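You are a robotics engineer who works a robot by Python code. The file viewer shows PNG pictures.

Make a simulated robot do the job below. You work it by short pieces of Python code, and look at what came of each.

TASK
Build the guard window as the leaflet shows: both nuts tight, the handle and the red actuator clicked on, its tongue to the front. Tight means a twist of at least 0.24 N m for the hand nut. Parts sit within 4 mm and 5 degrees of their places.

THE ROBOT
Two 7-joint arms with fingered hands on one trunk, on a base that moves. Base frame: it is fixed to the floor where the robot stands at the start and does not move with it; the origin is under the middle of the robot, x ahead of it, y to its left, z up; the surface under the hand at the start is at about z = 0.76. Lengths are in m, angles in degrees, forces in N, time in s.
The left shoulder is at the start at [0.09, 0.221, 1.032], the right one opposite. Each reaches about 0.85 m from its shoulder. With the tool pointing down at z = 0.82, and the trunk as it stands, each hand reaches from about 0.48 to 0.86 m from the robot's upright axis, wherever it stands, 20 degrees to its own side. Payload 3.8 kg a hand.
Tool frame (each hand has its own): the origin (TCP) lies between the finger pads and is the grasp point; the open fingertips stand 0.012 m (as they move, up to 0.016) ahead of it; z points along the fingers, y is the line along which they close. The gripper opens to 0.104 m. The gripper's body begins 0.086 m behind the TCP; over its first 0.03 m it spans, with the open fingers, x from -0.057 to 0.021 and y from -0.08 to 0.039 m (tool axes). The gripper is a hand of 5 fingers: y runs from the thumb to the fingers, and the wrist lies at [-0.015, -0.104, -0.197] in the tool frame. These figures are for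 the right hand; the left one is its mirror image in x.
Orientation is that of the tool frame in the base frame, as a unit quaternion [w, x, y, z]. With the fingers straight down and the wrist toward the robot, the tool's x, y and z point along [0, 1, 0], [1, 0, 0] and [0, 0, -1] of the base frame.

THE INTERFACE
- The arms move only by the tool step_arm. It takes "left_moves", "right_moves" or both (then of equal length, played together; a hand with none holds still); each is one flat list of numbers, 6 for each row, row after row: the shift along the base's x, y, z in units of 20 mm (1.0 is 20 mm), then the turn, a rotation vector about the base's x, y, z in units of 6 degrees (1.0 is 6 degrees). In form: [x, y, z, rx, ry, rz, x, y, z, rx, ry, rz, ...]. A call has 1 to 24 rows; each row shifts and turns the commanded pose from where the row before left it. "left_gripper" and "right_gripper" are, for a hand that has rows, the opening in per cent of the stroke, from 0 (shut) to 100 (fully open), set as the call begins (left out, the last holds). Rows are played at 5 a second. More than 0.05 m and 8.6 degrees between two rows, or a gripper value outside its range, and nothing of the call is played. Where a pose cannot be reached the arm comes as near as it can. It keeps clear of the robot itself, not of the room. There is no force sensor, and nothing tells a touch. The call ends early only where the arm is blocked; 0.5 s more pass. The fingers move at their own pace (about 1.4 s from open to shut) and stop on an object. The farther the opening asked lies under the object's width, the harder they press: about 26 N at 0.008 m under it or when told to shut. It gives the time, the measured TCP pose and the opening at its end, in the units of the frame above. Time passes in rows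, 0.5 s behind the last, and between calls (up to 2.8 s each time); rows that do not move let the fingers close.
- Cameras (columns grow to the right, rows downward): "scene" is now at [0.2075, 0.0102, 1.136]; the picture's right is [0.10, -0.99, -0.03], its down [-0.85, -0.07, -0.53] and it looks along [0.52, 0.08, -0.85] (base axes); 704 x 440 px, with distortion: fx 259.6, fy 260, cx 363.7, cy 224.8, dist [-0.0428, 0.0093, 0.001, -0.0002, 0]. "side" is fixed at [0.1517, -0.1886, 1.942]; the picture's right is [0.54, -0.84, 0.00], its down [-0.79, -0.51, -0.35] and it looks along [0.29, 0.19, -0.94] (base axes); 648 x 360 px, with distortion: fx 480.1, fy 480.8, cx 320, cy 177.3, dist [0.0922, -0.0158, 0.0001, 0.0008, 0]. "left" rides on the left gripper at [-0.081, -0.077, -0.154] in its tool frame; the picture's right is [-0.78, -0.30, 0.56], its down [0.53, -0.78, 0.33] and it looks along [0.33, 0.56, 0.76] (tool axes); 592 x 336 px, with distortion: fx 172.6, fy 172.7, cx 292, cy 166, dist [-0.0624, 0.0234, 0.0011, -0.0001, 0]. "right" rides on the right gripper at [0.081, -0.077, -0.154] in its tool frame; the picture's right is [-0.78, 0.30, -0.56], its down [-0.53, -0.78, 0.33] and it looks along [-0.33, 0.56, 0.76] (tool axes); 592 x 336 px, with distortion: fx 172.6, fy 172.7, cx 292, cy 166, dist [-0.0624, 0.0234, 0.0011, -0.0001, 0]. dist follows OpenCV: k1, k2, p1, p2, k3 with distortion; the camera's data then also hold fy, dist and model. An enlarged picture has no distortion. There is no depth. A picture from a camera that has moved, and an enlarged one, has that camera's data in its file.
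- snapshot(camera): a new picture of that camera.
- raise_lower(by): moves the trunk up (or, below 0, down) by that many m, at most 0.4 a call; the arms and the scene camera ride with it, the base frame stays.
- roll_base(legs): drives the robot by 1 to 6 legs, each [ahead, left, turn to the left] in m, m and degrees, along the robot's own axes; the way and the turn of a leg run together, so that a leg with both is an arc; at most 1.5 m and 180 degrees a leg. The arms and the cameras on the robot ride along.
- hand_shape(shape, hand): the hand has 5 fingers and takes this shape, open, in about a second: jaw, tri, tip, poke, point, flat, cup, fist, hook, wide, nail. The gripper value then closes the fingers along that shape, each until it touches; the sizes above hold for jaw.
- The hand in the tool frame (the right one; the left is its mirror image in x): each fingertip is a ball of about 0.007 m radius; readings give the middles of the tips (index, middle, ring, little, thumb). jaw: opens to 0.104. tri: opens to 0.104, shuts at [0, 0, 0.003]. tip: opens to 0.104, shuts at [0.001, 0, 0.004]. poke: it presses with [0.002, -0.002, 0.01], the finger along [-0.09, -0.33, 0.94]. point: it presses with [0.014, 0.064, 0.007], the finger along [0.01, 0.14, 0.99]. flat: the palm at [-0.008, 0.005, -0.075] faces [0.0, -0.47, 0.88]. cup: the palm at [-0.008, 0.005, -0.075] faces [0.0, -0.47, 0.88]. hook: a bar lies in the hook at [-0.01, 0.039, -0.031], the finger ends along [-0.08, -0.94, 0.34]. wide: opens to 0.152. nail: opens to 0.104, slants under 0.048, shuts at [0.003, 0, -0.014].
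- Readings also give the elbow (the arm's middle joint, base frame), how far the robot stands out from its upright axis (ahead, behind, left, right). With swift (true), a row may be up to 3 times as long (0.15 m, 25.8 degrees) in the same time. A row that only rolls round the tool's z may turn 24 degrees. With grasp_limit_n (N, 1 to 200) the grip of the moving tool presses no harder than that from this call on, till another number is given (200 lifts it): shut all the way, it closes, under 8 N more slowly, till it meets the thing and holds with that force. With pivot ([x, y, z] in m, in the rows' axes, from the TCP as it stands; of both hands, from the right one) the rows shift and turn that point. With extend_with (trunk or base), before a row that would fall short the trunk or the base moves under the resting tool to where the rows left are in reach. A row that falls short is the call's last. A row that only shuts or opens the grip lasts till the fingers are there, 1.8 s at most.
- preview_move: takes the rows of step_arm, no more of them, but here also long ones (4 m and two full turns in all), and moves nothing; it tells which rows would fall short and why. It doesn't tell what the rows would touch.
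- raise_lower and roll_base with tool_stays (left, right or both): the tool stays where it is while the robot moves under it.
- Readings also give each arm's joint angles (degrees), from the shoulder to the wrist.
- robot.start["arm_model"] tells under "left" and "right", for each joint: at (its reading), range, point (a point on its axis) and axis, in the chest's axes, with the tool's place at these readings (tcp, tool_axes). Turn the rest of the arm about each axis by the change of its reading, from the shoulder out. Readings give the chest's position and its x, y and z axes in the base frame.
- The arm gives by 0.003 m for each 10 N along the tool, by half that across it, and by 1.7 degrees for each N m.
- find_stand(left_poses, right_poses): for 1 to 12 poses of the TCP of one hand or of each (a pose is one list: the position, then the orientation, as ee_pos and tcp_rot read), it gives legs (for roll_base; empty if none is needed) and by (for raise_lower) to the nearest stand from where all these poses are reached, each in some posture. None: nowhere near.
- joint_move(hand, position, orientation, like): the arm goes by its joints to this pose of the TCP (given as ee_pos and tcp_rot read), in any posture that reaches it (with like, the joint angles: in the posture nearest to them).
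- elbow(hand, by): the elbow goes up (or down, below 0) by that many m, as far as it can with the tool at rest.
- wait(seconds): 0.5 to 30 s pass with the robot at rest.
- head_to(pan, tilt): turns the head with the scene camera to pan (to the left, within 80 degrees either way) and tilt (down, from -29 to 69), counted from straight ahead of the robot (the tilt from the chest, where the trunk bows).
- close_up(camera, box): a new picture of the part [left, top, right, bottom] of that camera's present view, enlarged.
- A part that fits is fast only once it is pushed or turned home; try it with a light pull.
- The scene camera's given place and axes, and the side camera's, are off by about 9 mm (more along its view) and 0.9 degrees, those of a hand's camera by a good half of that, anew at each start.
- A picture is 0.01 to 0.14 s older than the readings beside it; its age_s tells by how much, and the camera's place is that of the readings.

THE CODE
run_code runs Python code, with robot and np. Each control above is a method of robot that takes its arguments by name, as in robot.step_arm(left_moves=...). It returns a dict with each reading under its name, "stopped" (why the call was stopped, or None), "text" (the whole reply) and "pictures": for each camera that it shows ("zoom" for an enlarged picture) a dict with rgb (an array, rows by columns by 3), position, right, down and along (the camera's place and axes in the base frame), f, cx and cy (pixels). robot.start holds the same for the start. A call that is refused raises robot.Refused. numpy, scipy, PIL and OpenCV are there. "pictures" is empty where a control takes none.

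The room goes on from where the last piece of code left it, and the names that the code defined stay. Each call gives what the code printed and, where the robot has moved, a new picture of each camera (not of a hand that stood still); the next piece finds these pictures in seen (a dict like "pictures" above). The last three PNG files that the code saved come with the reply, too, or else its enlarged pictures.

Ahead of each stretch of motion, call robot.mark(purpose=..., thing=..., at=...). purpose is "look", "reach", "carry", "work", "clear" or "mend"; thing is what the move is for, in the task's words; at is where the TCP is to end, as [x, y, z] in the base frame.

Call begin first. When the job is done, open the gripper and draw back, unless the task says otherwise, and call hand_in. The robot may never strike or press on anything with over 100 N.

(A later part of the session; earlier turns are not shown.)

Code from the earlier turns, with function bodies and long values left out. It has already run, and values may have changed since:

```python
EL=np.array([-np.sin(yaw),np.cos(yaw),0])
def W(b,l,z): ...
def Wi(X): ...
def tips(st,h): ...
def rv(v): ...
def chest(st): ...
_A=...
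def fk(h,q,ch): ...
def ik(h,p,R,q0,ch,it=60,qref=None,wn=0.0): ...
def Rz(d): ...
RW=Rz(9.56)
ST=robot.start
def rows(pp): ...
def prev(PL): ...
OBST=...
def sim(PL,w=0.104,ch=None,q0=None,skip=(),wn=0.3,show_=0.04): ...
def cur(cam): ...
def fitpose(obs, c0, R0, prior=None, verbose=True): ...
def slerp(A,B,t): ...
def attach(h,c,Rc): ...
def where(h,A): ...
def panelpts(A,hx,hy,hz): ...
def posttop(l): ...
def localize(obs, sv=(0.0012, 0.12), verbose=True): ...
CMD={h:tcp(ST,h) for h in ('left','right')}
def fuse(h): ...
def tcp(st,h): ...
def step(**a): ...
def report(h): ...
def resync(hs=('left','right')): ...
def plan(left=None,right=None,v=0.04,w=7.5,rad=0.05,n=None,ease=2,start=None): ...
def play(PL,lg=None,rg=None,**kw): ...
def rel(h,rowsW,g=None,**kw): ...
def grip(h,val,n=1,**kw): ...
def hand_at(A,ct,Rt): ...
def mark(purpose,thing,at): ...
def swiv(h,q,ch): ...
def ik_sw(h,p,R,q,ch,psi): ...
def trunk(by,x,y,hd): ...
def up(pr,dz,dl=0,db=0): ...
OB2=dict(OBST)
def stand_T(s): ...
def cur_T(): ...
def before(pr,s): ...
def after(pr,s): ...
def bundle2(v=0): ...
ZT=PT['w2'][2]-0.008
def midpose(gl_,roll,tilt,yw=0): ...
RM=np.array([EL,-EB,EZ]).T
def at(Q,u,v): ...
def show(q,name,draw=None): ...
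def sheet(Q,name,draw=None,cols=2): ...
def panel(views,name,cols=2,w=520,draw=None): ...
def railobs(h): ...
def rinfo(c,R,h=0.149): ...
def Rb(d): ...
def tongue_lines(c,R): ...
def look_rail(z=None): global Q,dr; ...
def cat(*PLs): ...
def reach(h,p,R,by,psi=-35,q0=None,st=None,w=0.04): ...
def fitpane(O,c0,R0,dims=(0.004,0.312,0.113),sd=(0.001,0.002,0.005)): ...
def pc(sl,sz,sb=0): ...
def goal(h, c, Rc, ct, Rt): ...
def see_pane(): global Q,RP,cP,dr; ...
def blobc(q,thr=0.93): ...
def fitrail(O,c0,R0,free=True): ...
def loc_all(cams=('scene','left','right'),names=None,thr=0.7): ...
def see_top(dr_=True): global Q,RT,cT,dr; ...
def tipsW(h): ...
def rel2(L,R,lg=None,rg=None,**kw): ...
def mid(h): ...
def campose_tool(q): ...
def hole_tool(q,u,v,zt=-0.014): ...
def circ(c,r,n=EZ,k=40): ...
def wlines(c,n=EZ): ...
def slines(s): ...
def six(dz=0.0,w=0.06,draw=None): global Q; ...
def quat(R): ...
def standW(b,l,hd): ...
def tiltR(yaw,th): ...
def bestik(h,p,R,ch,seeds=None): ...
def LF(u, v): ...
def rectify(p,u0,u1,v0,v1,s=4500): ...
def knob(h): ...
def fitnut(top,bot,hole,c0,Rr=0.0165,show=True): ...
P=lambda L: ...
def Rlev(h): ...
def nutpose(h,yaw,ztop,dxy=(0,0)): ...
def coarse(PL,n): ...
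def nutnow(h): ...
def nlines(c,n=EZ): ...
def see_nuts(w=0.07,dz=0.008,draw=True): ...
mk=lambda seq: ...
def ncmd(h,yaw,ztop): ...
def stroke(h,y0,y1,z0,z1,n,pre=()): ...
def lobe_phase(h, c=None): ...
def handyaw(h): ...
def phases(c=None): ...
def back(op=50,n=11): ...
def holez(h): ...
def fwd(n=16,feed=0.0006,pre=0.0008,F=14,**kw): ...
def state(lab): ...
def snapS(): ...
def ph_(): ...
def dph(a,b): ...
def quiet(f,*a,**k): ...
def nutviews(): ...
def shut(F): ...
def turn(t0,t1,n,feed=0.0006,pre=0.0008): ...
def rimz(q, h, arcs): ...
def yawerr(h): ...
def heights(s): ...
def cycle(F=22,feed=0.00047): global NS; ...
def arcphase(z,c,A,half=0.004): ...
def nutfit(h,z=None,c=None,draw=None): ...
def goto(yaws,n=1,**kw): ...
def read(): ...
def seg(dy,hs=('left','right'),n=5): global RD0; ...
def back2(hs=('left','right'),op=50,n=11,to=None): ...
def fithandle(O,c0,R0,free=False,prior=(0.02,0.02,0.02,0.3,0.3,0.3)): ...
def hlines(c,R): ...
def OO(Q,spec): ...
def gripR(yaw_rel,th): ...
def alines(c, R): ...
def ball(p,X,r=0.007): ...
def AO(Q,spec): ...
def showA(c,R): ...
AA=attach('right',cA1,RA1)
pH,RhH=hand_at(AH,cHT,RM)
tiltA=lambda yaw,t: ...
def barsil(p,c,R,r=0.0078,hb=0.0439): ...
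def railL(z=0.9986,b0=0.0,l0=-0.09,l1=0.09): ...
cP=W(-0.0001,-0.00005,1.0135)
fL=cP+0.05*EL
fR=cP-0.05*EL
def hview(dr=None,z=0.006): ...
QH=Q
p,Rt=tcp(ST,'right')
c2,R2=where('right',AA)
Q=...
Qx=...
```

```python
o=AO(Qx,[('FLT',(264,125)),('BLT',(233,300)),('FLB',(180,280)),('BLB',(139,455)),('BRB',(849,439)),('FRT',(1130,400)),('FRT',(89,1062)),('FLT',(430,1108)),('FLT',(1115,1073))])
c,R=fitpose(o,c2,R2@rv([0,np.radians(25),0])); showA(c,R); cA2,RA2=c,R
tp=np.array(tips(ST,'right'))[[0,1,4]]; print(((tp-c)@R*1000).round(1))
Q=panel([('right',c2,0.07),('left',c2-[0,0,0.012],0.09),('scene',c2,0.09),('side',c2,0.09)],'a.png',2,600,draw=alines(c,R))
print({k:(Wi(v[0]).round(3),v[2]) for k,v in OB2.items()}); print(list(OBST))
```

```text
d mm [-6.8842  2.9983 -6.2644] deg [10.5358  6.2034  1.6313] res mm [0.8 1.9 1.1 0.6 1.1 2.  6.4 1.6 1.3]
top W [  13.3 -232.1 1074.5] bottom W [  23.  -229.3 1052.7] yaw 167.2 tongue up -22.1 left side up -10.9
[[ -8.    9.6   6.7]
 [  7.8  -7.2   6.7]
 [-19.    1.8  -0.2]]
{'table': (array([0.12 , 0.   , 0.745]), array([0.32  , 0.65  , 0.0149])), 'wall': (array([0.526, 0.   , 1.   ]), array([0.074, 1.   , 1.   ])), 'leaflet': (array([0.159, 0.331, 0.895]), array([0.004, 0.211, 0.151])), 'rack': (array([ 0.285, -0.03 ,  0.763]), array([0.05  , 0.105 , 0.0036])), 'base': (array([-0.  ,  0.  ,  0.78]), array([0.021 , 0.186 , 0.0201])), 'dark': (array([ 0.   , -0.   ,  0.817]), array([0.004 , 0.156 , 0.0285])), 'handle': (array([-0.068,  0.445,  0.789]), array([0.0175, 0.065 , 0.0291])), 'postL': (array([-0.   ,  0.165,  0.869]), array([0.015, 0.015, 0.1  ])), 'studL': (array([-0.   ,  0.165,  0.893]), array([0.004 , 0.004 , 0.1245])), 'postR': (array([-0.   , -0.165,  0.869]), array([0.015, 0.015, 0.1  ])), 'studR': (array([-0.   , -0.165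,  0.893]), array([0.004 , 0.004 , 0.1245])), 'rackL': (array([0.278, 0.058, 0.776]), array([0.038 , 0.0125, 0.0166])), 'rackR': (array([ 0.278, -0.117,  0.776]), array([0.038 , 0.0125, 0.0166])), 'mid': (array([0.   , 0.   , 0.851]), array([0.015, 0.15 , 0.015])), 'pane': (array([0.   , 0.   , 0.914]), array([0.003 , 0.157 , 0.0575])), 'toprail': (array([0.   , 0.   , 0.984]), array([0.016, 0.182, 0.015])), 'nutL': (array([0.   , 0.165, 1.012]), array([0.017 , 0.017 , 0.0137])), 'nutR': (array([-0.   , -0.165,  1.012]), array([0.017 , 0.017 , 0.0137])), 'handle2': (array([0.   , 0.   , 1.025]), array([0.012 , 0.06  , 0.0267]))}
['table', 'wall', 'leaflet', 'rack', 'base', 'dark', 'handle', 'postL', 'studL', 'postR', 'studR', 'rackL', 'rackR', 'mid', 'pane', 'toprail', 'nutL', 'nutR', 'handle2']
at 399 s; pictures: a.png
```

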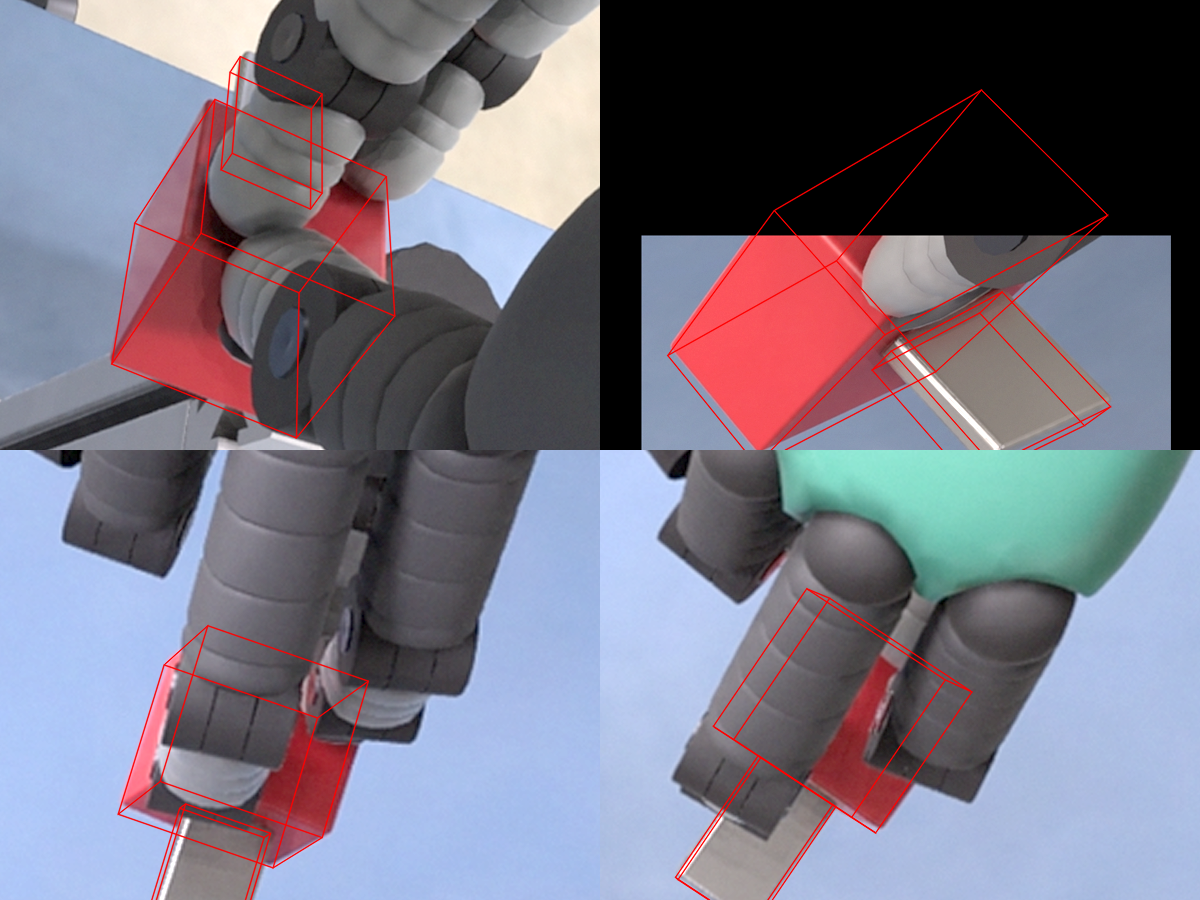

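```python
o=AO(Qx,[('FLT',(264,125)),('BLT',(233,300)),('FLB',(180,280)),('BLB',(139,455)),('BRB',(849,439)),('FRT',(1130,400)),('FRB',(89,1062)),('FLT',(430,1108)),('FLT',(1115,1073))])
c,R=fitpose(o,c2,R2@rv([0,np.radians(25),0])); showA(c,R); cA2,RA2=c,R
tp=np.array(tips(ST,'right'))[[0,1,4]]; print(((tp-c)@R*1000).round(1))
Q=panel([('right',c2,0.07),('left',c2-[0,0,0.012],0.09),('scene',c2,0.09),('side',c2,0.09)],'a.png',2,600,draw=alines(c,R))
AA=attach('right',c,R)
ch=chest(ST); print('shoulder',Wi(fk('right',ST['right_joint angles'],ch)[2][1]))
for yawA in (20,45,70,95,120):
  for (b,l) in ((0.0,-0.32),(-0.06,-0.32),(0.05,-0.32),(-0.1,-0.27)):
    pS,RS=hand_at(AA,W(b,l,ZT+0.024),Rz(yawA)@RW)
    q,e,ea=ik('right',pS,RS,[40,20,-40,70,30,-70,-20],ch,it=100,wn=0.5)
    rg=_A['right'][5]
    print(yawA,b,l,round(e,4),q.round(0),np.minimum(q-rg[:,0],rg[:,1]-q).min().round(0))
```

```text
d mm [-5.8429  1.7165 -5.3436] deg [13.7761  8.5319  1.2435] res mm [0.4 0.3 0.4 0.7 0.2 0.6 0.5 0.4 0.3]
top W [  14.1 -233.6 1075.4] bottom W [  23.1 -229.4 1053.6] yaw 165.8 tongue up -19.4 left side up -14.2
[[ -6.7   7.9   6.7]
 [  9.7  -8.3   5.3]
 [-17.7   0.1  -0.1]]
shoulder [-0.3549 -0.3765  1.3732]
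20 0.0 -0.32 0.0 [-13.  41. -34.  82.  43.  15.   5.] 53.0
20 -0.06 -0.32 0.0 [-27.  37. -24.  88.  29.  16.  10.] 39.0
20 0.05 -0.32 0.0 [  1.  43. -48.  75.  55.  17.   3.] 66.0
20 -0.1 -0.27 0.0 [-34.  24. -18.  92.  11.  13.  15.] 32.0
45 0.0 -0.32 0.0 [-10.  26.  -8.  69. 114. -44. -96.] 49.0
45 -0.06 -0.32 0.0 [ -22.   28.   -7.   78.  119.  -41. -100.] 44.0
45 0.05 -0.32 0.0 [  1.  25.  -9.  58. 113. -47. -96.] 48.0
45 -0.1 -0.27 0.0 [ 11.  56. -80.  85.  50.  29.   5.] 59.0
70 0.0 -0.32 0.0 [  10.   26.  -14.   45.  107.  -70. -105.] 43.0
70 -0.06 -0.32 0.0 [  -5.   30.  -13.   62.  110.  -66. -103.] 49.0
70 0.05 -0.32 0.001 [  33.   20.  -15.   11.  102.  -76. -117.] 9.0
70 -0.1 -0.27 0.0 [ -12.   30.  -17.   74.  110.  -57. -101.] 53.0
95 0.0 -0.32 0.0114 [  29.   22.  -25.   24.   96.  -86. -118.] 22.0
95 -0.06 -0.32 0.0 [  18.   27.  -26.   38.  102.  -86. -115.] 29.0
95 0.05 -0.32 0.0312 [  26.   22.  -15.   35.   86.  -83. -111.] 32.0
95 -0.1 -0.27 0.0 [   7.   28.  -27.   57.  103.  -78. -107.] 37.0
120 0.0 -0.32 0.0292 [  39.   19.  -39.   18.   90.  -93. -126.] 16.0
120 -0.06 -0.32 0.0095 [  36.   18.  -39.   16.   90.  -97. -131.] 14.0
120 0.05 -0.32 0.047 [  43.   18.  -41.   18.   90.  -89. -121.] 16.0
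120 -0.1 -0.27 0.0 [  27.   19.  -41.   32.   95.  -94. -122.] 21.0
at 399 s; pictures: a.png
```

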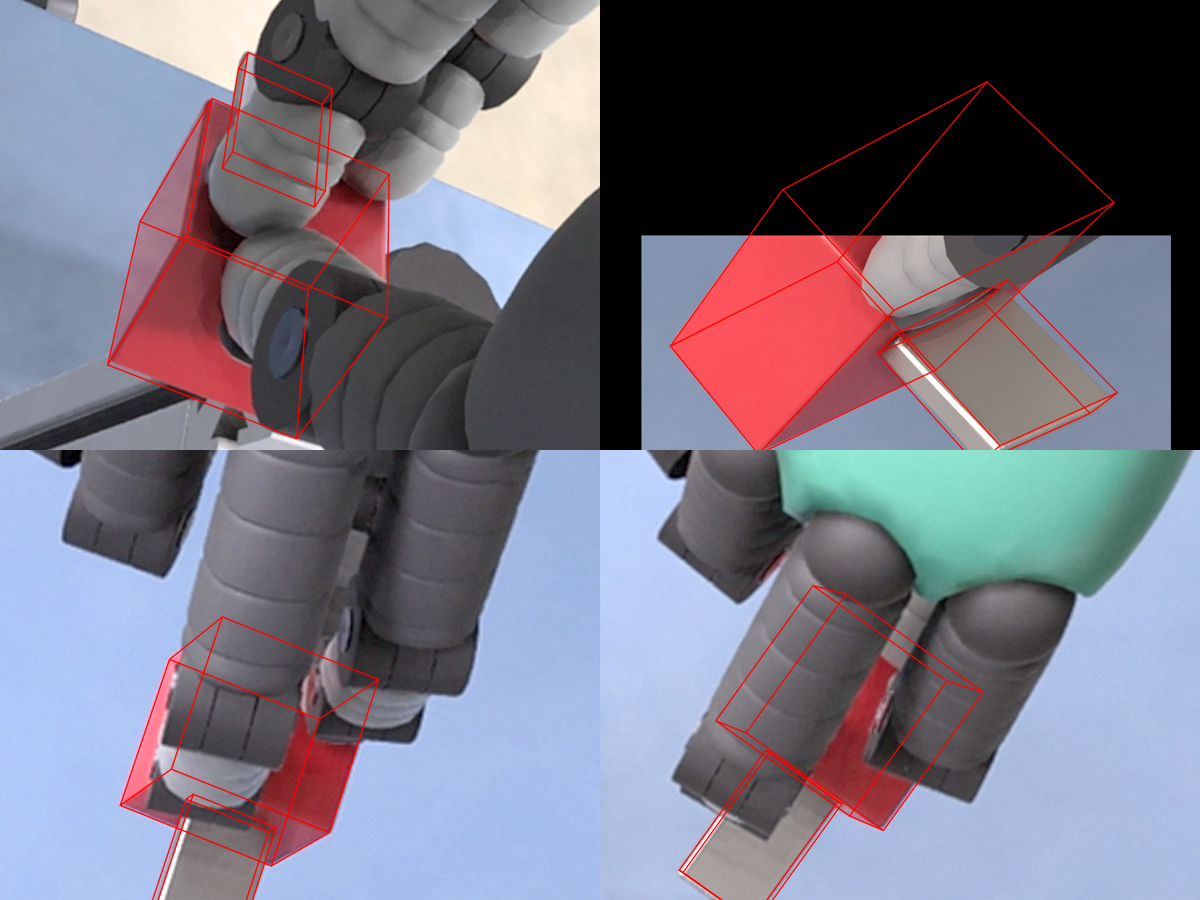

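```python
O=OO(QH,[(('ct',1),[(146,140),(175,197),(232,211),(300,190),(354,120),(338,78)]),(('cb',1),[(212,292),(272,311),(335,295),(378,255),(390,215)]),
 (('ct',-1),[(681,120),(712,180),(780,200),(850,178),(890,112),(868,58)]),(('cb',-1),[(706,250),(740,285),(795,296),(858,280),(896,238)]),
 (('ct',-1),[(1166,190),(1200,232),(1260,250),(1335,215),(1366,140),(1340,72),(1280,42)]),(('cb',-1),[(1425,190),(1408,245),(1370,279),(1320,291)]),
 (('ct',-1),[(172,530),(200,595),(275,626),(350,598),(380,530),(355,470)]),(('cb',-1),[(377,610),(350,665),(300,690)]),(('cb',1),[(905,580),(890,645),(855,678),(820,687)])])
c,R,_=fithandle(O,cP,RM,prior=(0.005,0.005,0.005,0.1,0.1,0.1)); AH=attach('left',c,R)
gL=goal('left',c,R,cP,RM)
cS=W(-0.06,-0.31,ZT+0.024); RS=Rz(90)@RW
gR=goal('right',cA2,RA2,cS+[0,0,0.002],RS)
p0,R0=CMD['right']
fr=np.array([0,0.04,0.14,0.28,0.43,0.58,0.72,0.84,0.92,0.965,0.988,1.0])
fa=np.array([0,0.07,0.17,0.27,0.37,0.47,0.57,0.67,0.77,0.87,0.96,1.0])
fl=np.array([0,0.12,0.35,0.6,0.8,0.92,0.98,1,1,1,1,1])
seq=[(np.r_[p0[:2]+(gR[0]-p0)[:2]*l_,p0[2]+(gR[0]-p0)[2]*f],slerp(R0,gR[1],a)) for f,a,l_ in zip(fr,fa,fl)]
fL_=np.array([0,0.3,0.7]+[1]*9)
PL={'right':mk(seq),'left':mk([(CMD['left'][0]+(gL[0]-CMD['left'][0])*f,slerp(CMD['left'][1],gL[1],f)) for f in fL_])}
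print({h:(np.abs(np.linalg.norm(rows(PL[h])[:,:3],axis=1)).max()*20,np.linalg.norm(rows(PL[h])[:,3:],axis=1).max()*6) for h in PL})
sim({'right':PL['right']},0.02,wn=0.0,show_=0.06); prev(PL)
print((RW.T@gR[1]).round(2),Wi(gR[0]))
```

```text
feet L [  -0.2   48.1 1013.6] R [   0.6  -51.9 1015.1] rot W [-0.89  1.64  0.49] dims [11.9 18.4  7.8 43.9 49.8] res [-0.   0.1 -0.1 -0.6 -0.4 -0.5 -0.1  0.1  0.1 -0.1 -0.1 -0.2 -0.1  0.  -0.   0.   0.3 -0.3  0.  -0.1  0.2  0.1 -0.3 -0.4  0.1  0.5  0.2 -0.2 -0.
  0.   0.3  0.2 -0.1  0.1 -0.2 -0.4 -0.5 -0.3 -0.  -0.1 -0.  -0.2 -0.1  0.4 -0.1 -0.4]
{'right': (np.float64(49.89240328554846), np.float64(8.147124140985994)), 'left': (np.float64(0.8430414952701055), np.float64(0.7715692344833877))}
right n 11 ikerr 0.0 qend [  25.   39.  -64.   46.  139.  -70. -118.] margin [91. 55. 72. 44. 25.  5. 52.] {'table': (np.float64(0.008), 'hand', 11), 'studR': (np.float64(0.056), 'hand', 2), 'toprail': (np.float64(0.054), 'hand', 3), 'nutR': (np.float64(0.041), 'hand', 2)}
11 rows; every row is in reach
left fingertips at the last pose, as now bent (base frame): [[0.48, 0.05, 1.055], [0.478, 0.066, 1.057], [0.46, 0.079, 1.124], [0.457, 0.089, 1.13], [0.46, 0.053, 1.056]]
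right fingertips at the last pose, as now bent (base frame): [[0.46, -0.266, 0.793], [0.473, -0.247, 0.791], [0.512, -0.291, 0.839], [0.525, -0.291, 0.84], [0.469, -0.275, 0.786]]
[[-0.97  0.04 -0.24]
 [-0.07  0.9   0.43]
 [ 0.23  0.43 -0.87]] [-0.0593 -0.3173  0.7879]
at 399 s; pictures: scene, side
```

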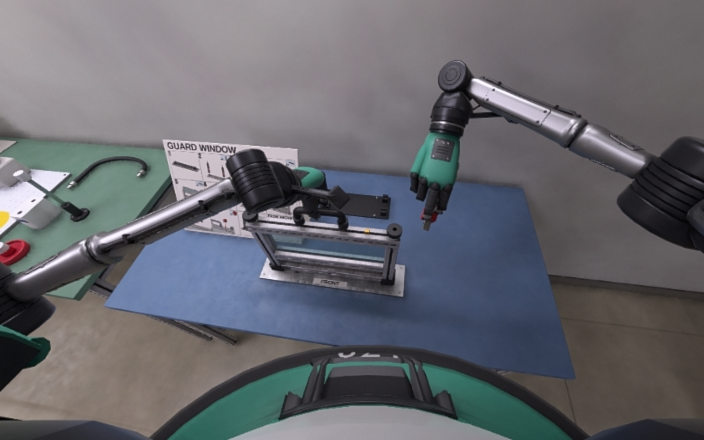

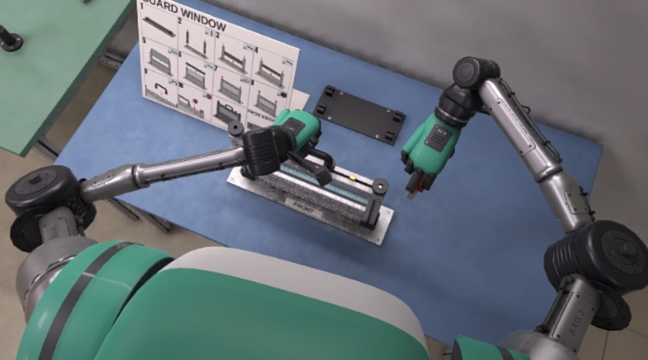

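```python
cP=W(-0.0001,-0.00005,1.0148); gL=goal('left',c,R,cP,RM)
PL['left']=mk([(CMD['left'][0]+(gL[0]-CMD['left'][0])*f,slerp(CMD['left'][1],gL[1],f)) for f in fL_])
mark('mend','red actuator',gR[0])
r=play(PL); print(r['stopped'])
p,Rt=tcp(ST,'right'); print(((np.array(tips(ST,'right'))-p)@Rt*1000).round(1))
c2,R2=where('right',AA)
Q=panel([('right',c2,0.08),('scene',c2,0.09),('side',c2,0.09),('left',c2-[0,0,0.012],0.12)],'a.png',2,700,draw=alines(c2,R2))
```

```text
right t 401.4 TCP W [ -60.4 -317.9  789.7] meas-cmd mm [-1.  -0.6  1.9] deg [ 0.17  0.01 -0.1 ] w 0.0139 q [25, 39, -66, 46, 141, -69, -118] elbW [-0.22  -0.524  1.16 ] chest z 1.373
left t 401.4 TCP W [  -2.5    2.8 1058.9] meas-cmd mm [-0.5  0.2  0.7] deg [ 0.05  0.32 -0.06] w 0.0071 q [38, 50, -60, 128, 24, -75, 54] elbW [-0.31   0.288  1.222] chest z 1.373
None
[[  6.9   2.6   0.1]
 [ -8.3  19.4   4.8]
 [-25.3  -3.3 -65.4]
 [-36.4  -4.9 -69.9]
 [ -0.2  -6.4  -0.1]]
at 401 s; pictures: scene, right, side, a.png
```

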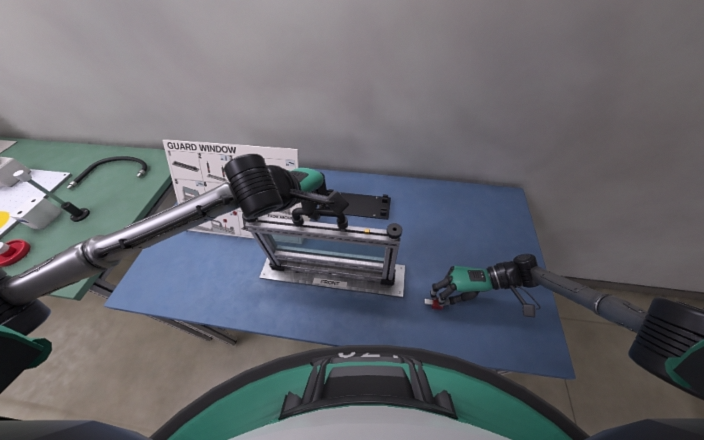

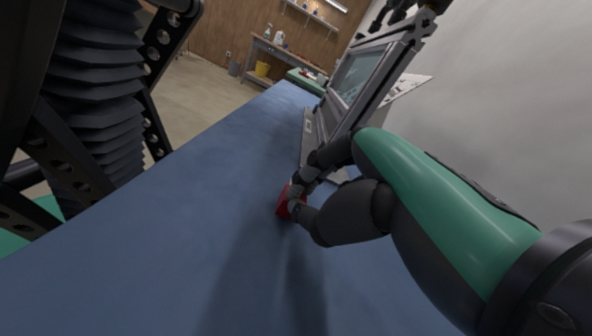

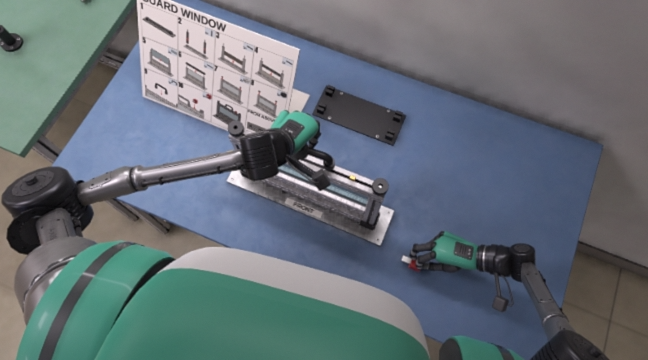

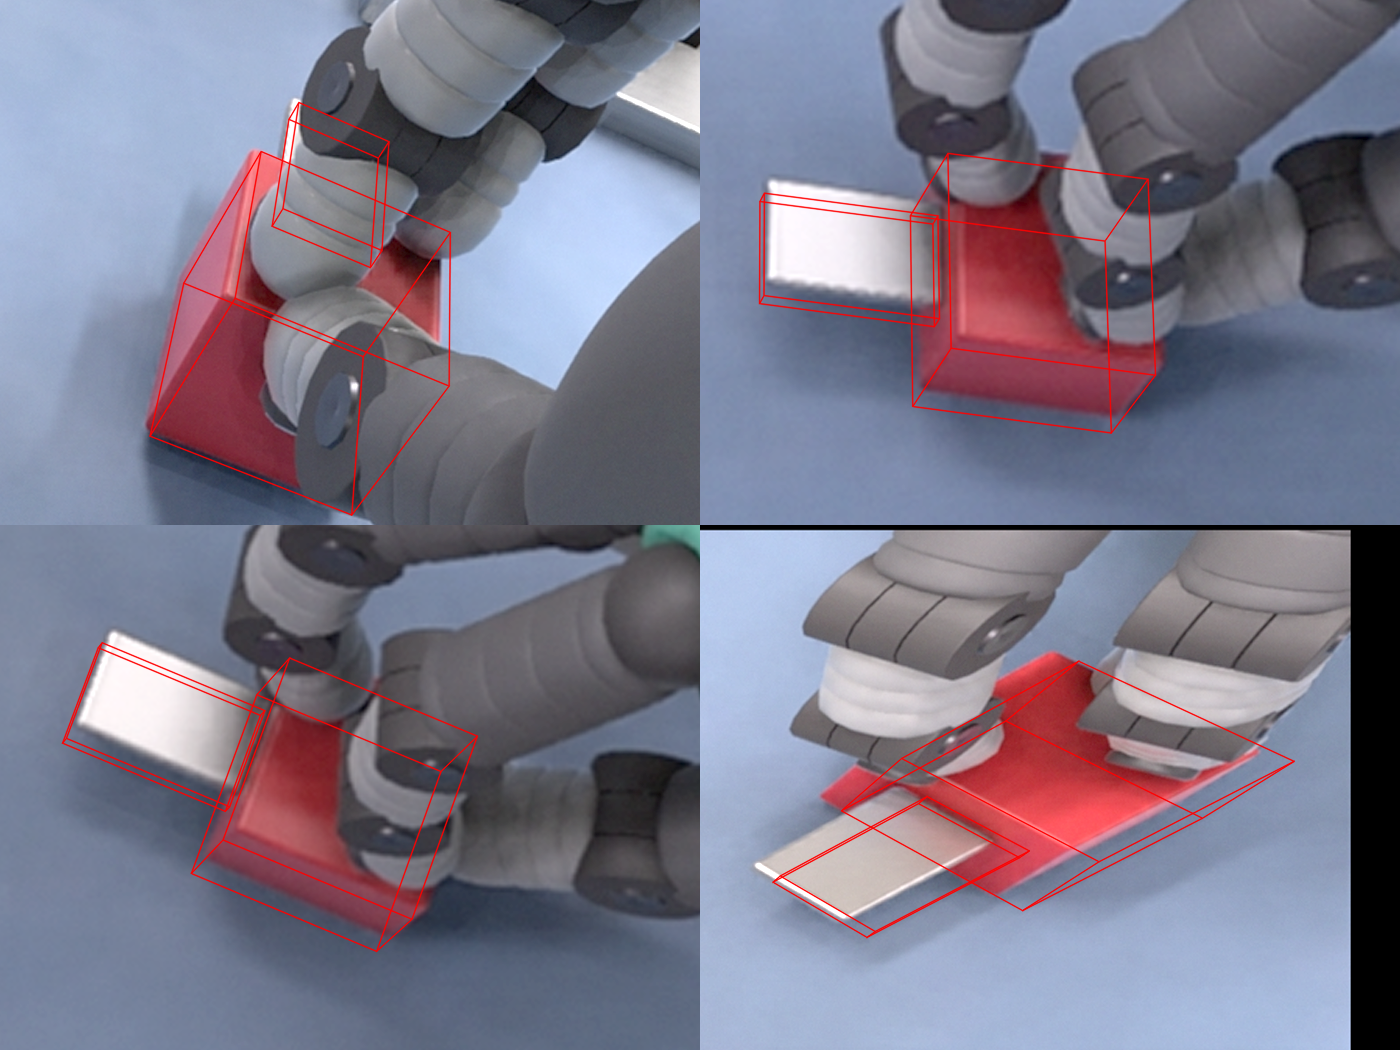

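```python
r=rel('right',[[0,0,-2.2]])
r=rel('right',[[0,0,0]],g=38)
print(tipsW('right').round(1))
loc_all(('scene','left'))
Qa=panel([('right',cS,0.09),('scene',cS,0.09),('side',cS,0.09),('left',cS-[0,0,0.012],0.12)],'b.png',2,700,draw=alines(cS,RS))
QH=hview(hlines(cP,RM))
```

```text
right t 401.9 TCP W [ -60.  -318.5  787.8] meas-cmd mm [-0.7 -1.2  2.1] deg [ 0.21 -0.05 -0.03] w 0.0139 q [26, 39, -65, 45, 141, -70, -118] elbW [-0.216 -0.517  1.156] chest z 1.3731
right t 403.1 TCP W [ -60.1 -318.6  787.5] meas-cmd mm [-0.8 -1.3  1.8] deg [ 0.15 -0.08  0.05] w 0.0389 q [26, 39, -65, 45, 141, -70, -118] elbW [-0.216 -0.517  1.156] chest z 1.373
[[ -68.1 -293.5  797.2]
 [ -51.3 -292.7  793.7]
 [ -23.1 -347.3  827.3]
 [ -11.  -349.6  829.1]
 [ -62.1 -342.7  773.4]]
0 scene pFL 1.15 [0.3 0.1] | 1 scene pFR 1.33 [ 0.1 -0.1] | 2 scene pBR 1.14 [ 0.1 -0.3] | 3 scene rFR 0.85 [ 0.3 -0.2] | 4 scene rBR 0.83 [ 0.3 -0.1] | 5 left pFL 1.1 [ 0.1 -2.7] | 6 left pFR 1.21 [-4.8 -1.4] | 7 left rFL 0.81 [-0.4 -0.2] | 8 left rFR 0.87 [-1.2 -0.3] | 9 left rBR 0.72 [-0.8  0.1] | 
scene shift W mm [ 0.  -0.1  0.1] rot W [ 0.02  0.01 -0.  ] res [-0.  -0.3  0.2 -0.   0.2  0.2 -0.2  0.1 -0.2 -0. ]
left shift W mm [-0.8 -0.4  1. ] rot W [ 0.02  0.04 -0.01] res [-0.2  0.3  0.1 -0.1 -0.1 -0.4  0.1  0.2 -0.   0. ]
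at 403 s; pictures: scene, right, side, b.png, a.png
```

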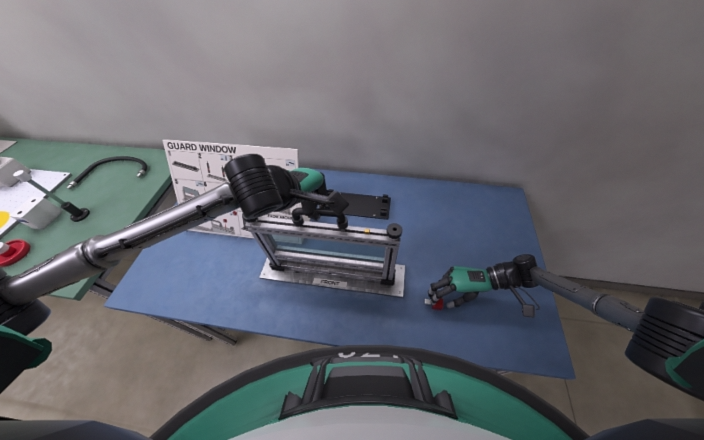

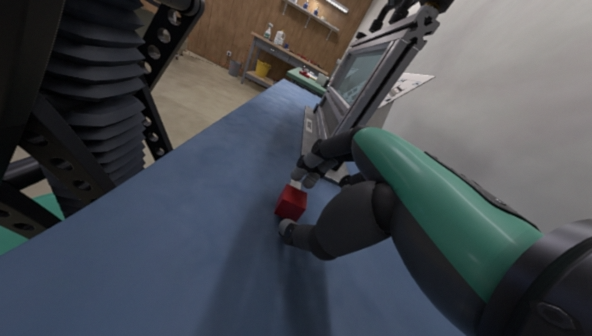

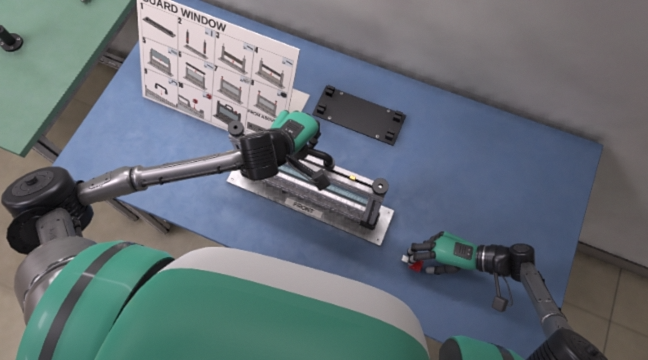

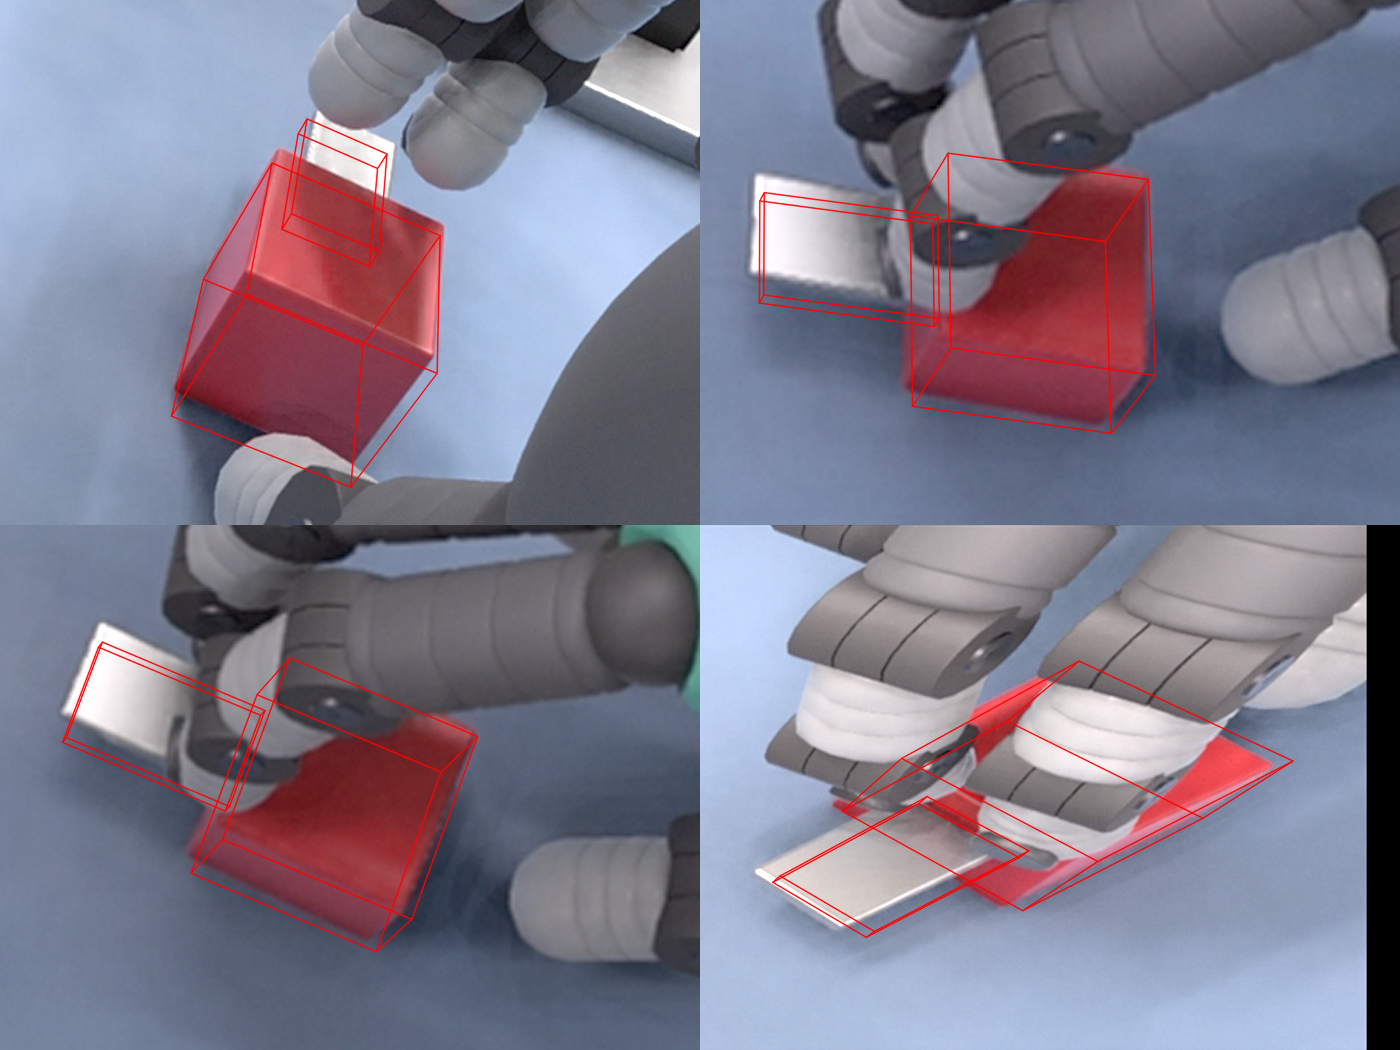

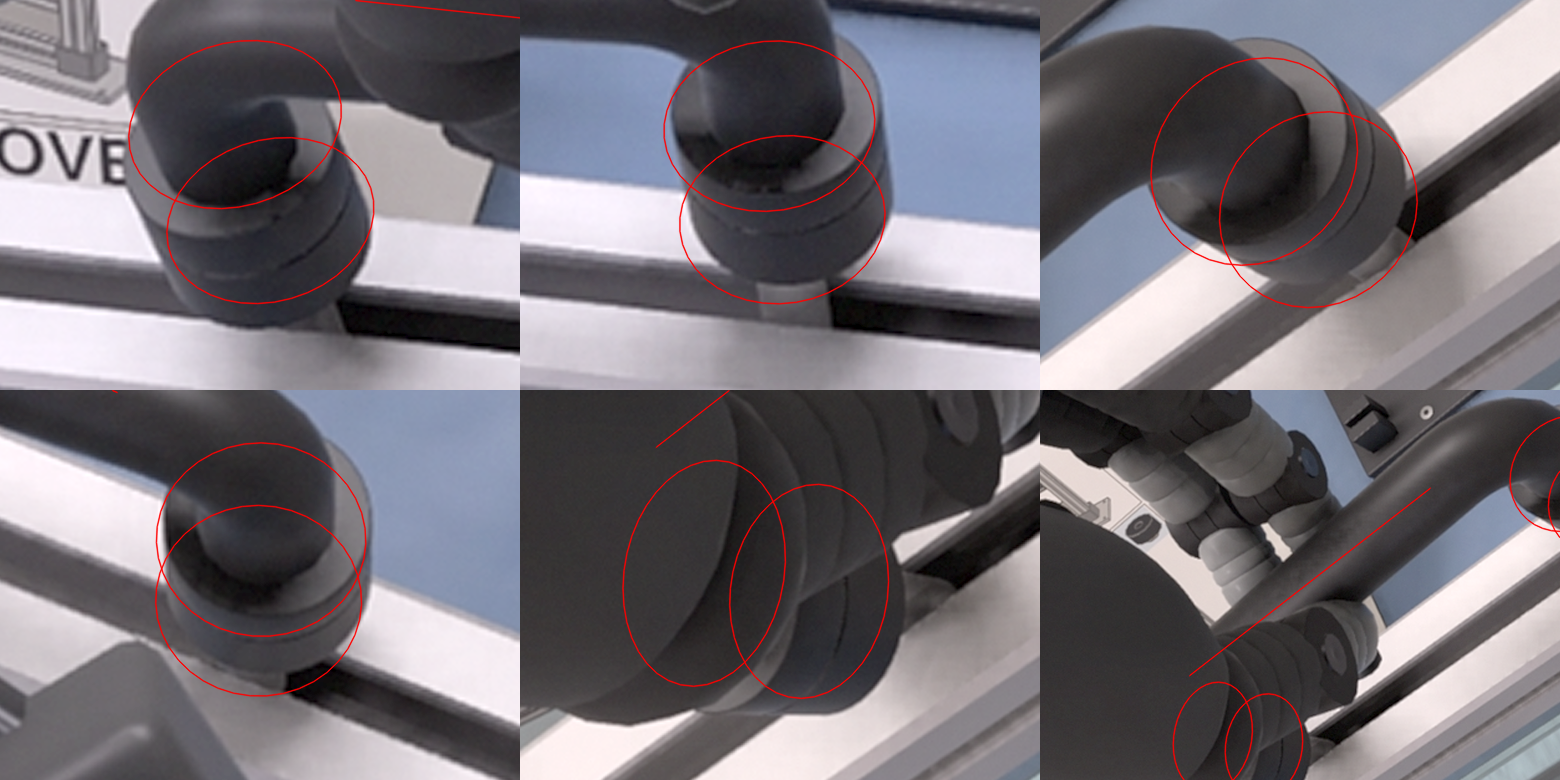

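```python
report('left'); p,Rt=tcp(ST,'left'); print(((np.array(tips(ST,'left'))-p)@Rt*1000).round(1))
O=OO(QH,[(('ct',1),[(124,165),(155,222),(212,237),(280,215),(334,140),(318,100)]),(('cb',1),[(190,308),(250,328),(315,312),(358,272),(370,235)]),
 (('ct',-1),[(671,110),(702,170),(770,190),(840,168),(880,100),(858,48)]),(('cb',-1),[(696,240),(730,274),(785,285),(848,268),(886,228)]),
 (('ct',-1),[(1150,185),(1185,228),(1245,245),(1318,210),(1346,135),(1320,66),(1260,38)]),(('cb',-1),[(1405,185),(1388,238),(1350,272),(1305,284)]),
 (('ct',-1),[(164,515),(192,580),(265,611),(340,583),(371,515),(346,455)]),(('cb',-1),[(368,595),(340,650),(290,673),(230,668)]),(('cb',1),[(903,605),(885,668),(850,702),(810,713)])])
c,R,_=fithandle(O,cP,RM,prior=(0.005,0.005,0.005,0.1,0.1,0.1)); fithandle(O,cP,RM,free=True,prior=(0.005,0.005,0.005,0.1,0.1,0.1))
print(((np.array(tips(ST,'left'))-c)@R*1000).round(1))
pl=cur('left'); ps=cur('scene'); tp=np.array(tips(ST,'left'))[[0,1,4]]
Qa_=panel([('left',c+[0,0,0.045],0.07)],'a.png',1,800,draw=[ball(pl,t) for t in tp]+barsil(pl,c,R))
Qb_=panel([('scene',c+[0,0,0.045],0.13),('side',c+[0,0,0.045],0.13)],'b.png',2,750,draw=barsil(ps,c,R))
```

```text
left t 403.1 TCP W [  -2.     2.  1059.5] meas-cmd mm [ 0.1 -0.6  1.3] deg [ 0.11  0.29 -0.1 ] w 0.0071 q [38, 50, -60, 128, 24, -75, 54] elbW [-0.31   0.288  1.222] chest z 1.373
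[[ -8.2  10.9   4.3]
 [  9.5   9.1   3. ]
 [ 25.4  -3.5 -65.7]
 [ 36.2  -6.2 -70.2]
 [ -5.   -8.9   2.9]]
feet L [  -2.8   49.6 1013.9] R [   2.9  -50.2 1014.5] rot W [-0.33 -0.55  3.28] dims [11.9 18.4  7.8 43.9 49.8] res [ 0.1  0.4  0.4 -0.3 -0.4 -0.8 -0.   0.1  0.1 -0.1 -0.1 -0.2 -0.3 -0.3 -0.3  0.1  0.3 -0.   0.3  0.1  0.3  0.4 -0.5 -0.6  0.1  0.6  0.2  0.1  0.2
  0.1  0.2 -0.  -0.3  0.3 -0.2 -0.6 -0.8 -0.5 -0.2 -0.4  0.  -0.   0.   0.  -0.3 -0.7 -0.6]
feet L [  -2.    49.8 1012.5] R [   3.1  -50.1 1014. ] rot W [-0.84 -1.31  2.92] dims [11.8 19.   7.8 43.9 50.2] res [ 0.   0.3  0.4 -0.   0.1 -0.4  0.  -0.   0.   0.   0.   0.  -0.2 -0.3 -0.2  0.2  0.4  0.3  0.3 -0.   0.1  0.2 -0.3 -0.4  0.2  0.7  0.3  0.2  0.4
  0.   0.1  0.  -0.1  0.4 -0.2 -0.6 -0.7 -0.3 -0.1 -0.5 -0.  -0.1  0.1 -0.1 -0.2 -0.5 -0.1]
[[ -7.5  -8.3  41.2]
 [ 10.2  -9.1  43.1]
 [ 25.6   4.4 111.8]
 [ 36.6   5.7 116.6]
 [ -1.4  10.9  41.8]]
at 403 s; pictures: a.png, b.png
```

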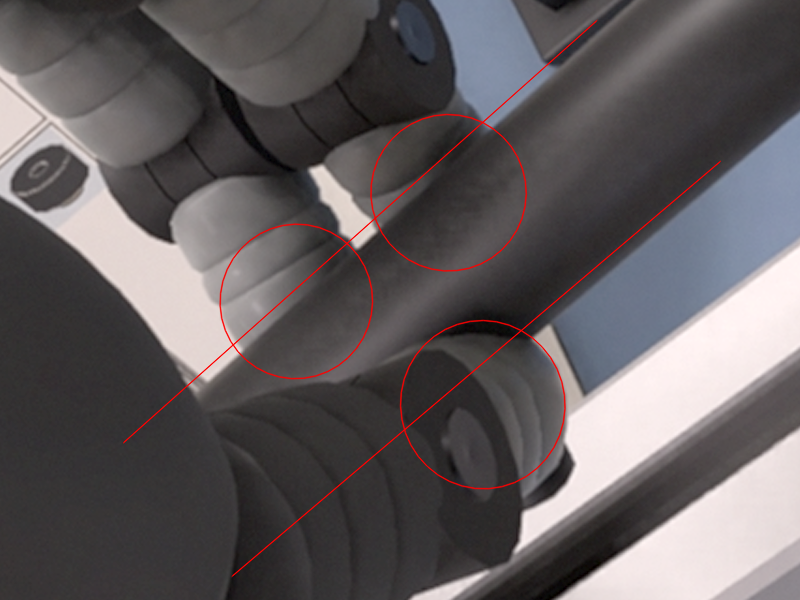

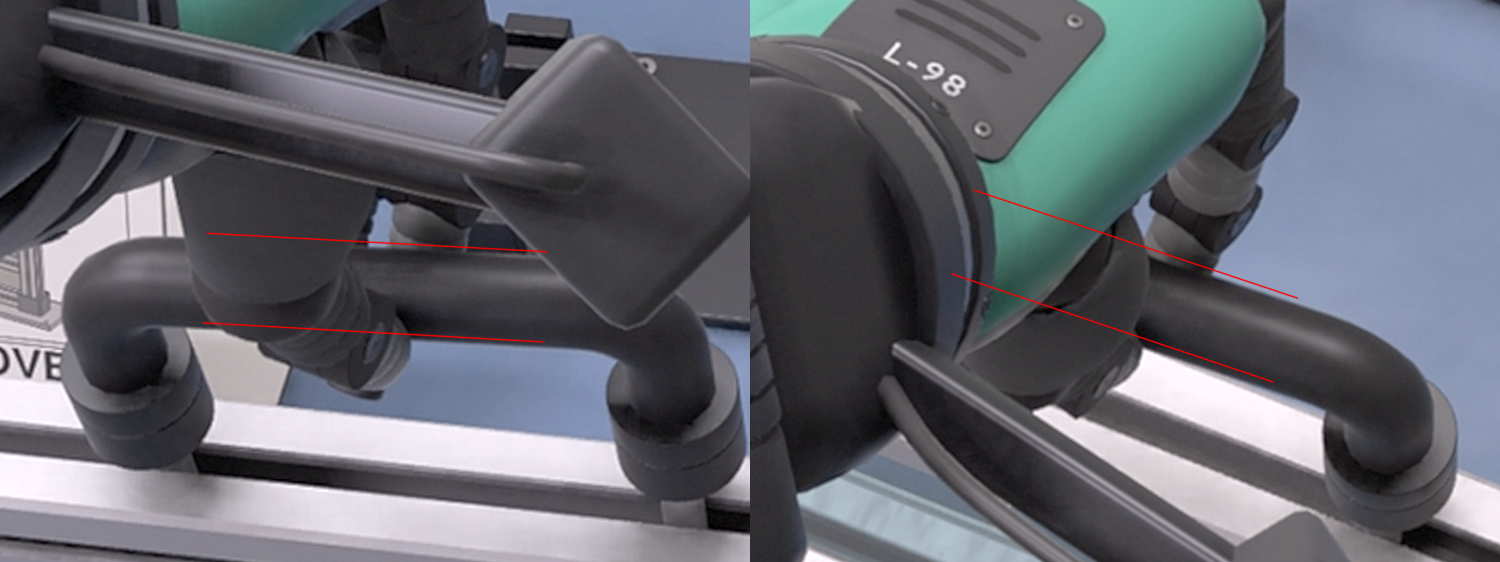

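```python
cm=W(0.0003,-0.00025,1.0137)
g=goal('left',cm,Rz(3.5)@RM,W(-0.0001,-0.00005,1.0137),RM)
mark('carry','handle',g[0]-[0,0,0.015])
PL={'left':mk([CMD['left'],g,up(g,-0.0015),up(g,-0.0035),up(g,-0.005),up(g,-0.0068)])}
r=play(PL)
p,Rt=tcp(ST,'left'); print(((np.array(tips(ST,'left'))-p)@Rt*1000).round(1))
loc_all(('scene','left'))
cP=W(-0.0001,-0.00005,1.0069); fL=cP+0.05*EL; fR=cP-0.05*EL
QH=hview(hlines(cP,RM))
```

```text
left t 404.6 TCP W [  -3.6    3.1 1052. ] meas-cmd mm [-1.3  0.2  0.6] deg [ 0.25 -0.23 -0.07] w 0.0079 q [37, 52, -60, 128, 25, -71, 51] elbW [-0.314  0.291  1.221] chest z 1.373
[[ -8.4  10.1   3.6]
 [  9.5   9.1   3. ]
 [ 25.4  -3.5 -65.7]
 [ 36.2  -6.2 -70.2]
 [ -4.2  -9.    2.1]]
0 scene pFL 1.13 [0.4 0.2] | 1 scene pFR 1.32 [ 0.  -0.1] | 2 scene pBR 1.15 [ 0.1 -0.3] | 3 scene rFR 0.84 [ 0.3 -0.2] | 4 scene rBL 0.84 [0.2 0.1] | 5 scene rBR 0.83 [ 0.2 -0.1] | 6 left pFL 1.13 [-2.  -0.2] | 7 left pFR 1.2 [-6.1  1.3] | 8 left rFL 0.75 [-2.6  0.9] | 9 left rFR 0.86 [-3.3  1. ] | 10 left rBR 0.7 [-3.   0.9] | 
scene shift W mm [-0.  -0.2  0.1] rot W [ 0.02  0.01 -0.  ] res [ 0.  -0.2  0.2 -0.1  0.2  0.2 -0.3  0.2 -0.1 -0.2 -0.1  0.1]
left shift W mm [ 0.  -1.   0.4] rot W [-0.02  0.09 -0.04] res [-0.4  0.4 -0.2 -0.4  0.1 -0.1  0.5 -0.   0.3  0.1]
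at 405 s; pictures: scene, left, side, a.png
```

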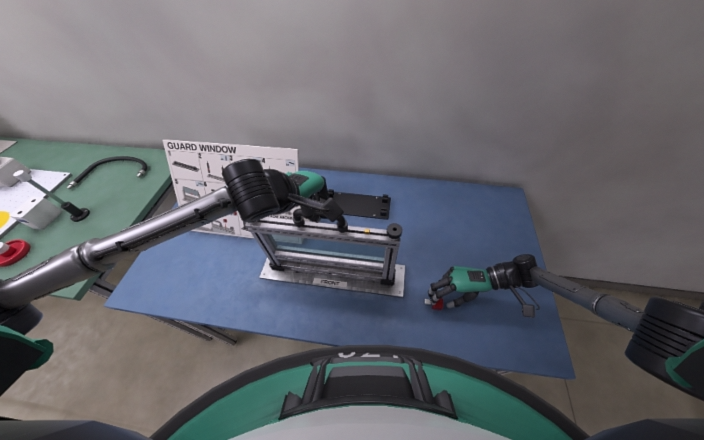

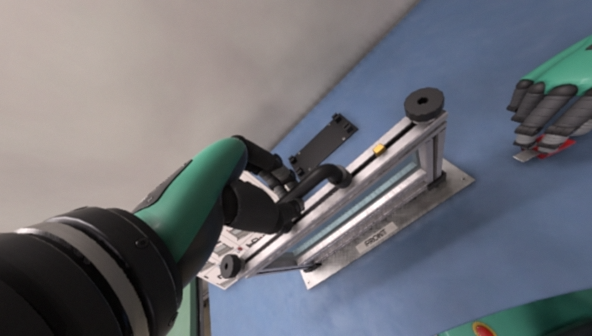

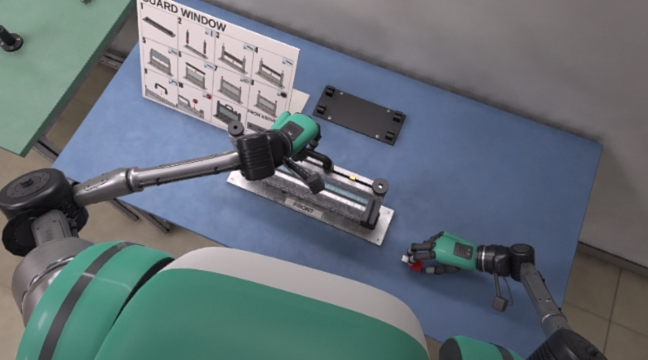

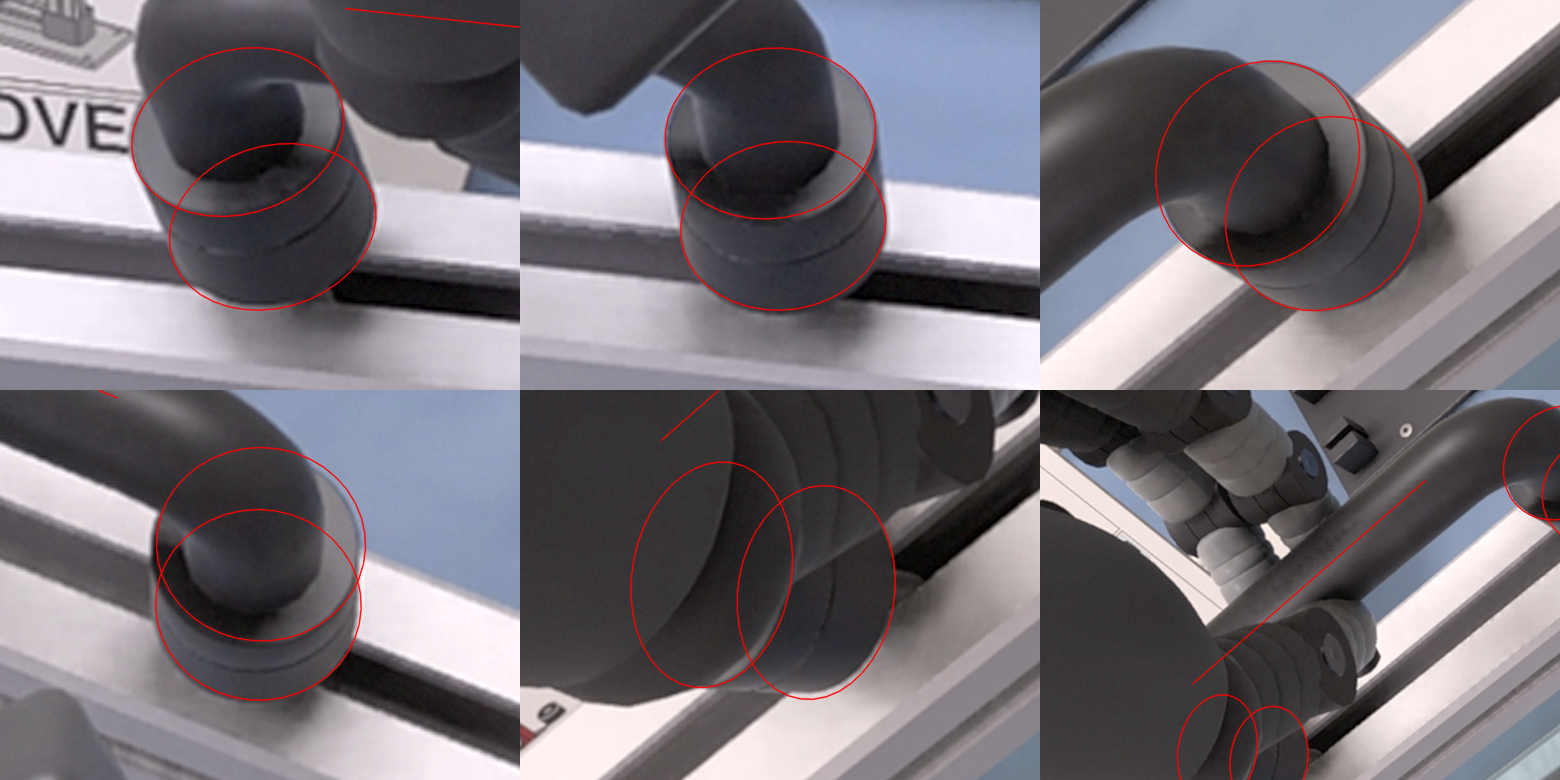

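```python
mark('work','handle',CMD['left'][0]-[0,0,0.01])
r=rel('left',[[0,0,-2.5]]*4)
p,Rt=tcp(ST,'left'); print(((np.array(tips(ST,'left'))-p)@Rt*1000).round(1))
loc_all(('scene','left'))
cP=W(-0.0001,-0.00005,0.9986); fL=cP+0.05*EL; fR=cP-0.05*EL
QH=hview(hlines(cP,RM))
```

```text
left t 405.7 TCP W [  -3.5    2.8 1044.1] meas-cmd mm [-1.2 -0.1  2.6] deg [ 0.27 -0.25 -0.02] w 0.0081 q [36, 52, -61, 127, 24, -70, 52] elbW [-0.317  0.289  1.219] chest z 1.3731
[[ -7.5  10.8   3.3]
 [  9.5   9.1   3. ]
 [ 25.4  -3.5 -65.7]
 [ 36.2  -6.2 -70.2]
 [ -4.2  -9.    2.1]]
0 scene pFL 1.14 [-0.1  0.2] | 1 scene pFR 1.32 [-0.2  0. ] | 2 scene pBR 1.15 [-0.2 -0.1] | 3 scene rFR 0.85 [ 0.1 -0.1] | 4 scene rBL 0.84 [-0.   0.1] | 5 scene rBR 0.84 [ 0. -0.] | 6 left pFL 1.16 [0.  1.5] | 7 left pFR 1.21 [-1.6  1.4] | 8 left rFL 0.77 [-0.4  1.4] | 9 left rFR 0.87 [-0.8  1.7] | 10 left rBR 0.74 [-0.7  1.8] | 
scene shift W mm [-0.  -0.2  0.1] rot W [ 0.02  0.01 -0.  ] res [ 0.  -0.2  0.2 -0.   0.2  0.2 -0.2  0.2 -0.1 -0.2 -0.2  0.1]
left shift W mm [ 0.  -0.3  0.3] rot W [-0.01 -0.02 -0.06] res [-0.1  0.1 -0.1  0.   0.   0.2  0.2 -0.1  0.  -0.3]
at 406 s; pictures: scene, left, side, a.png
```

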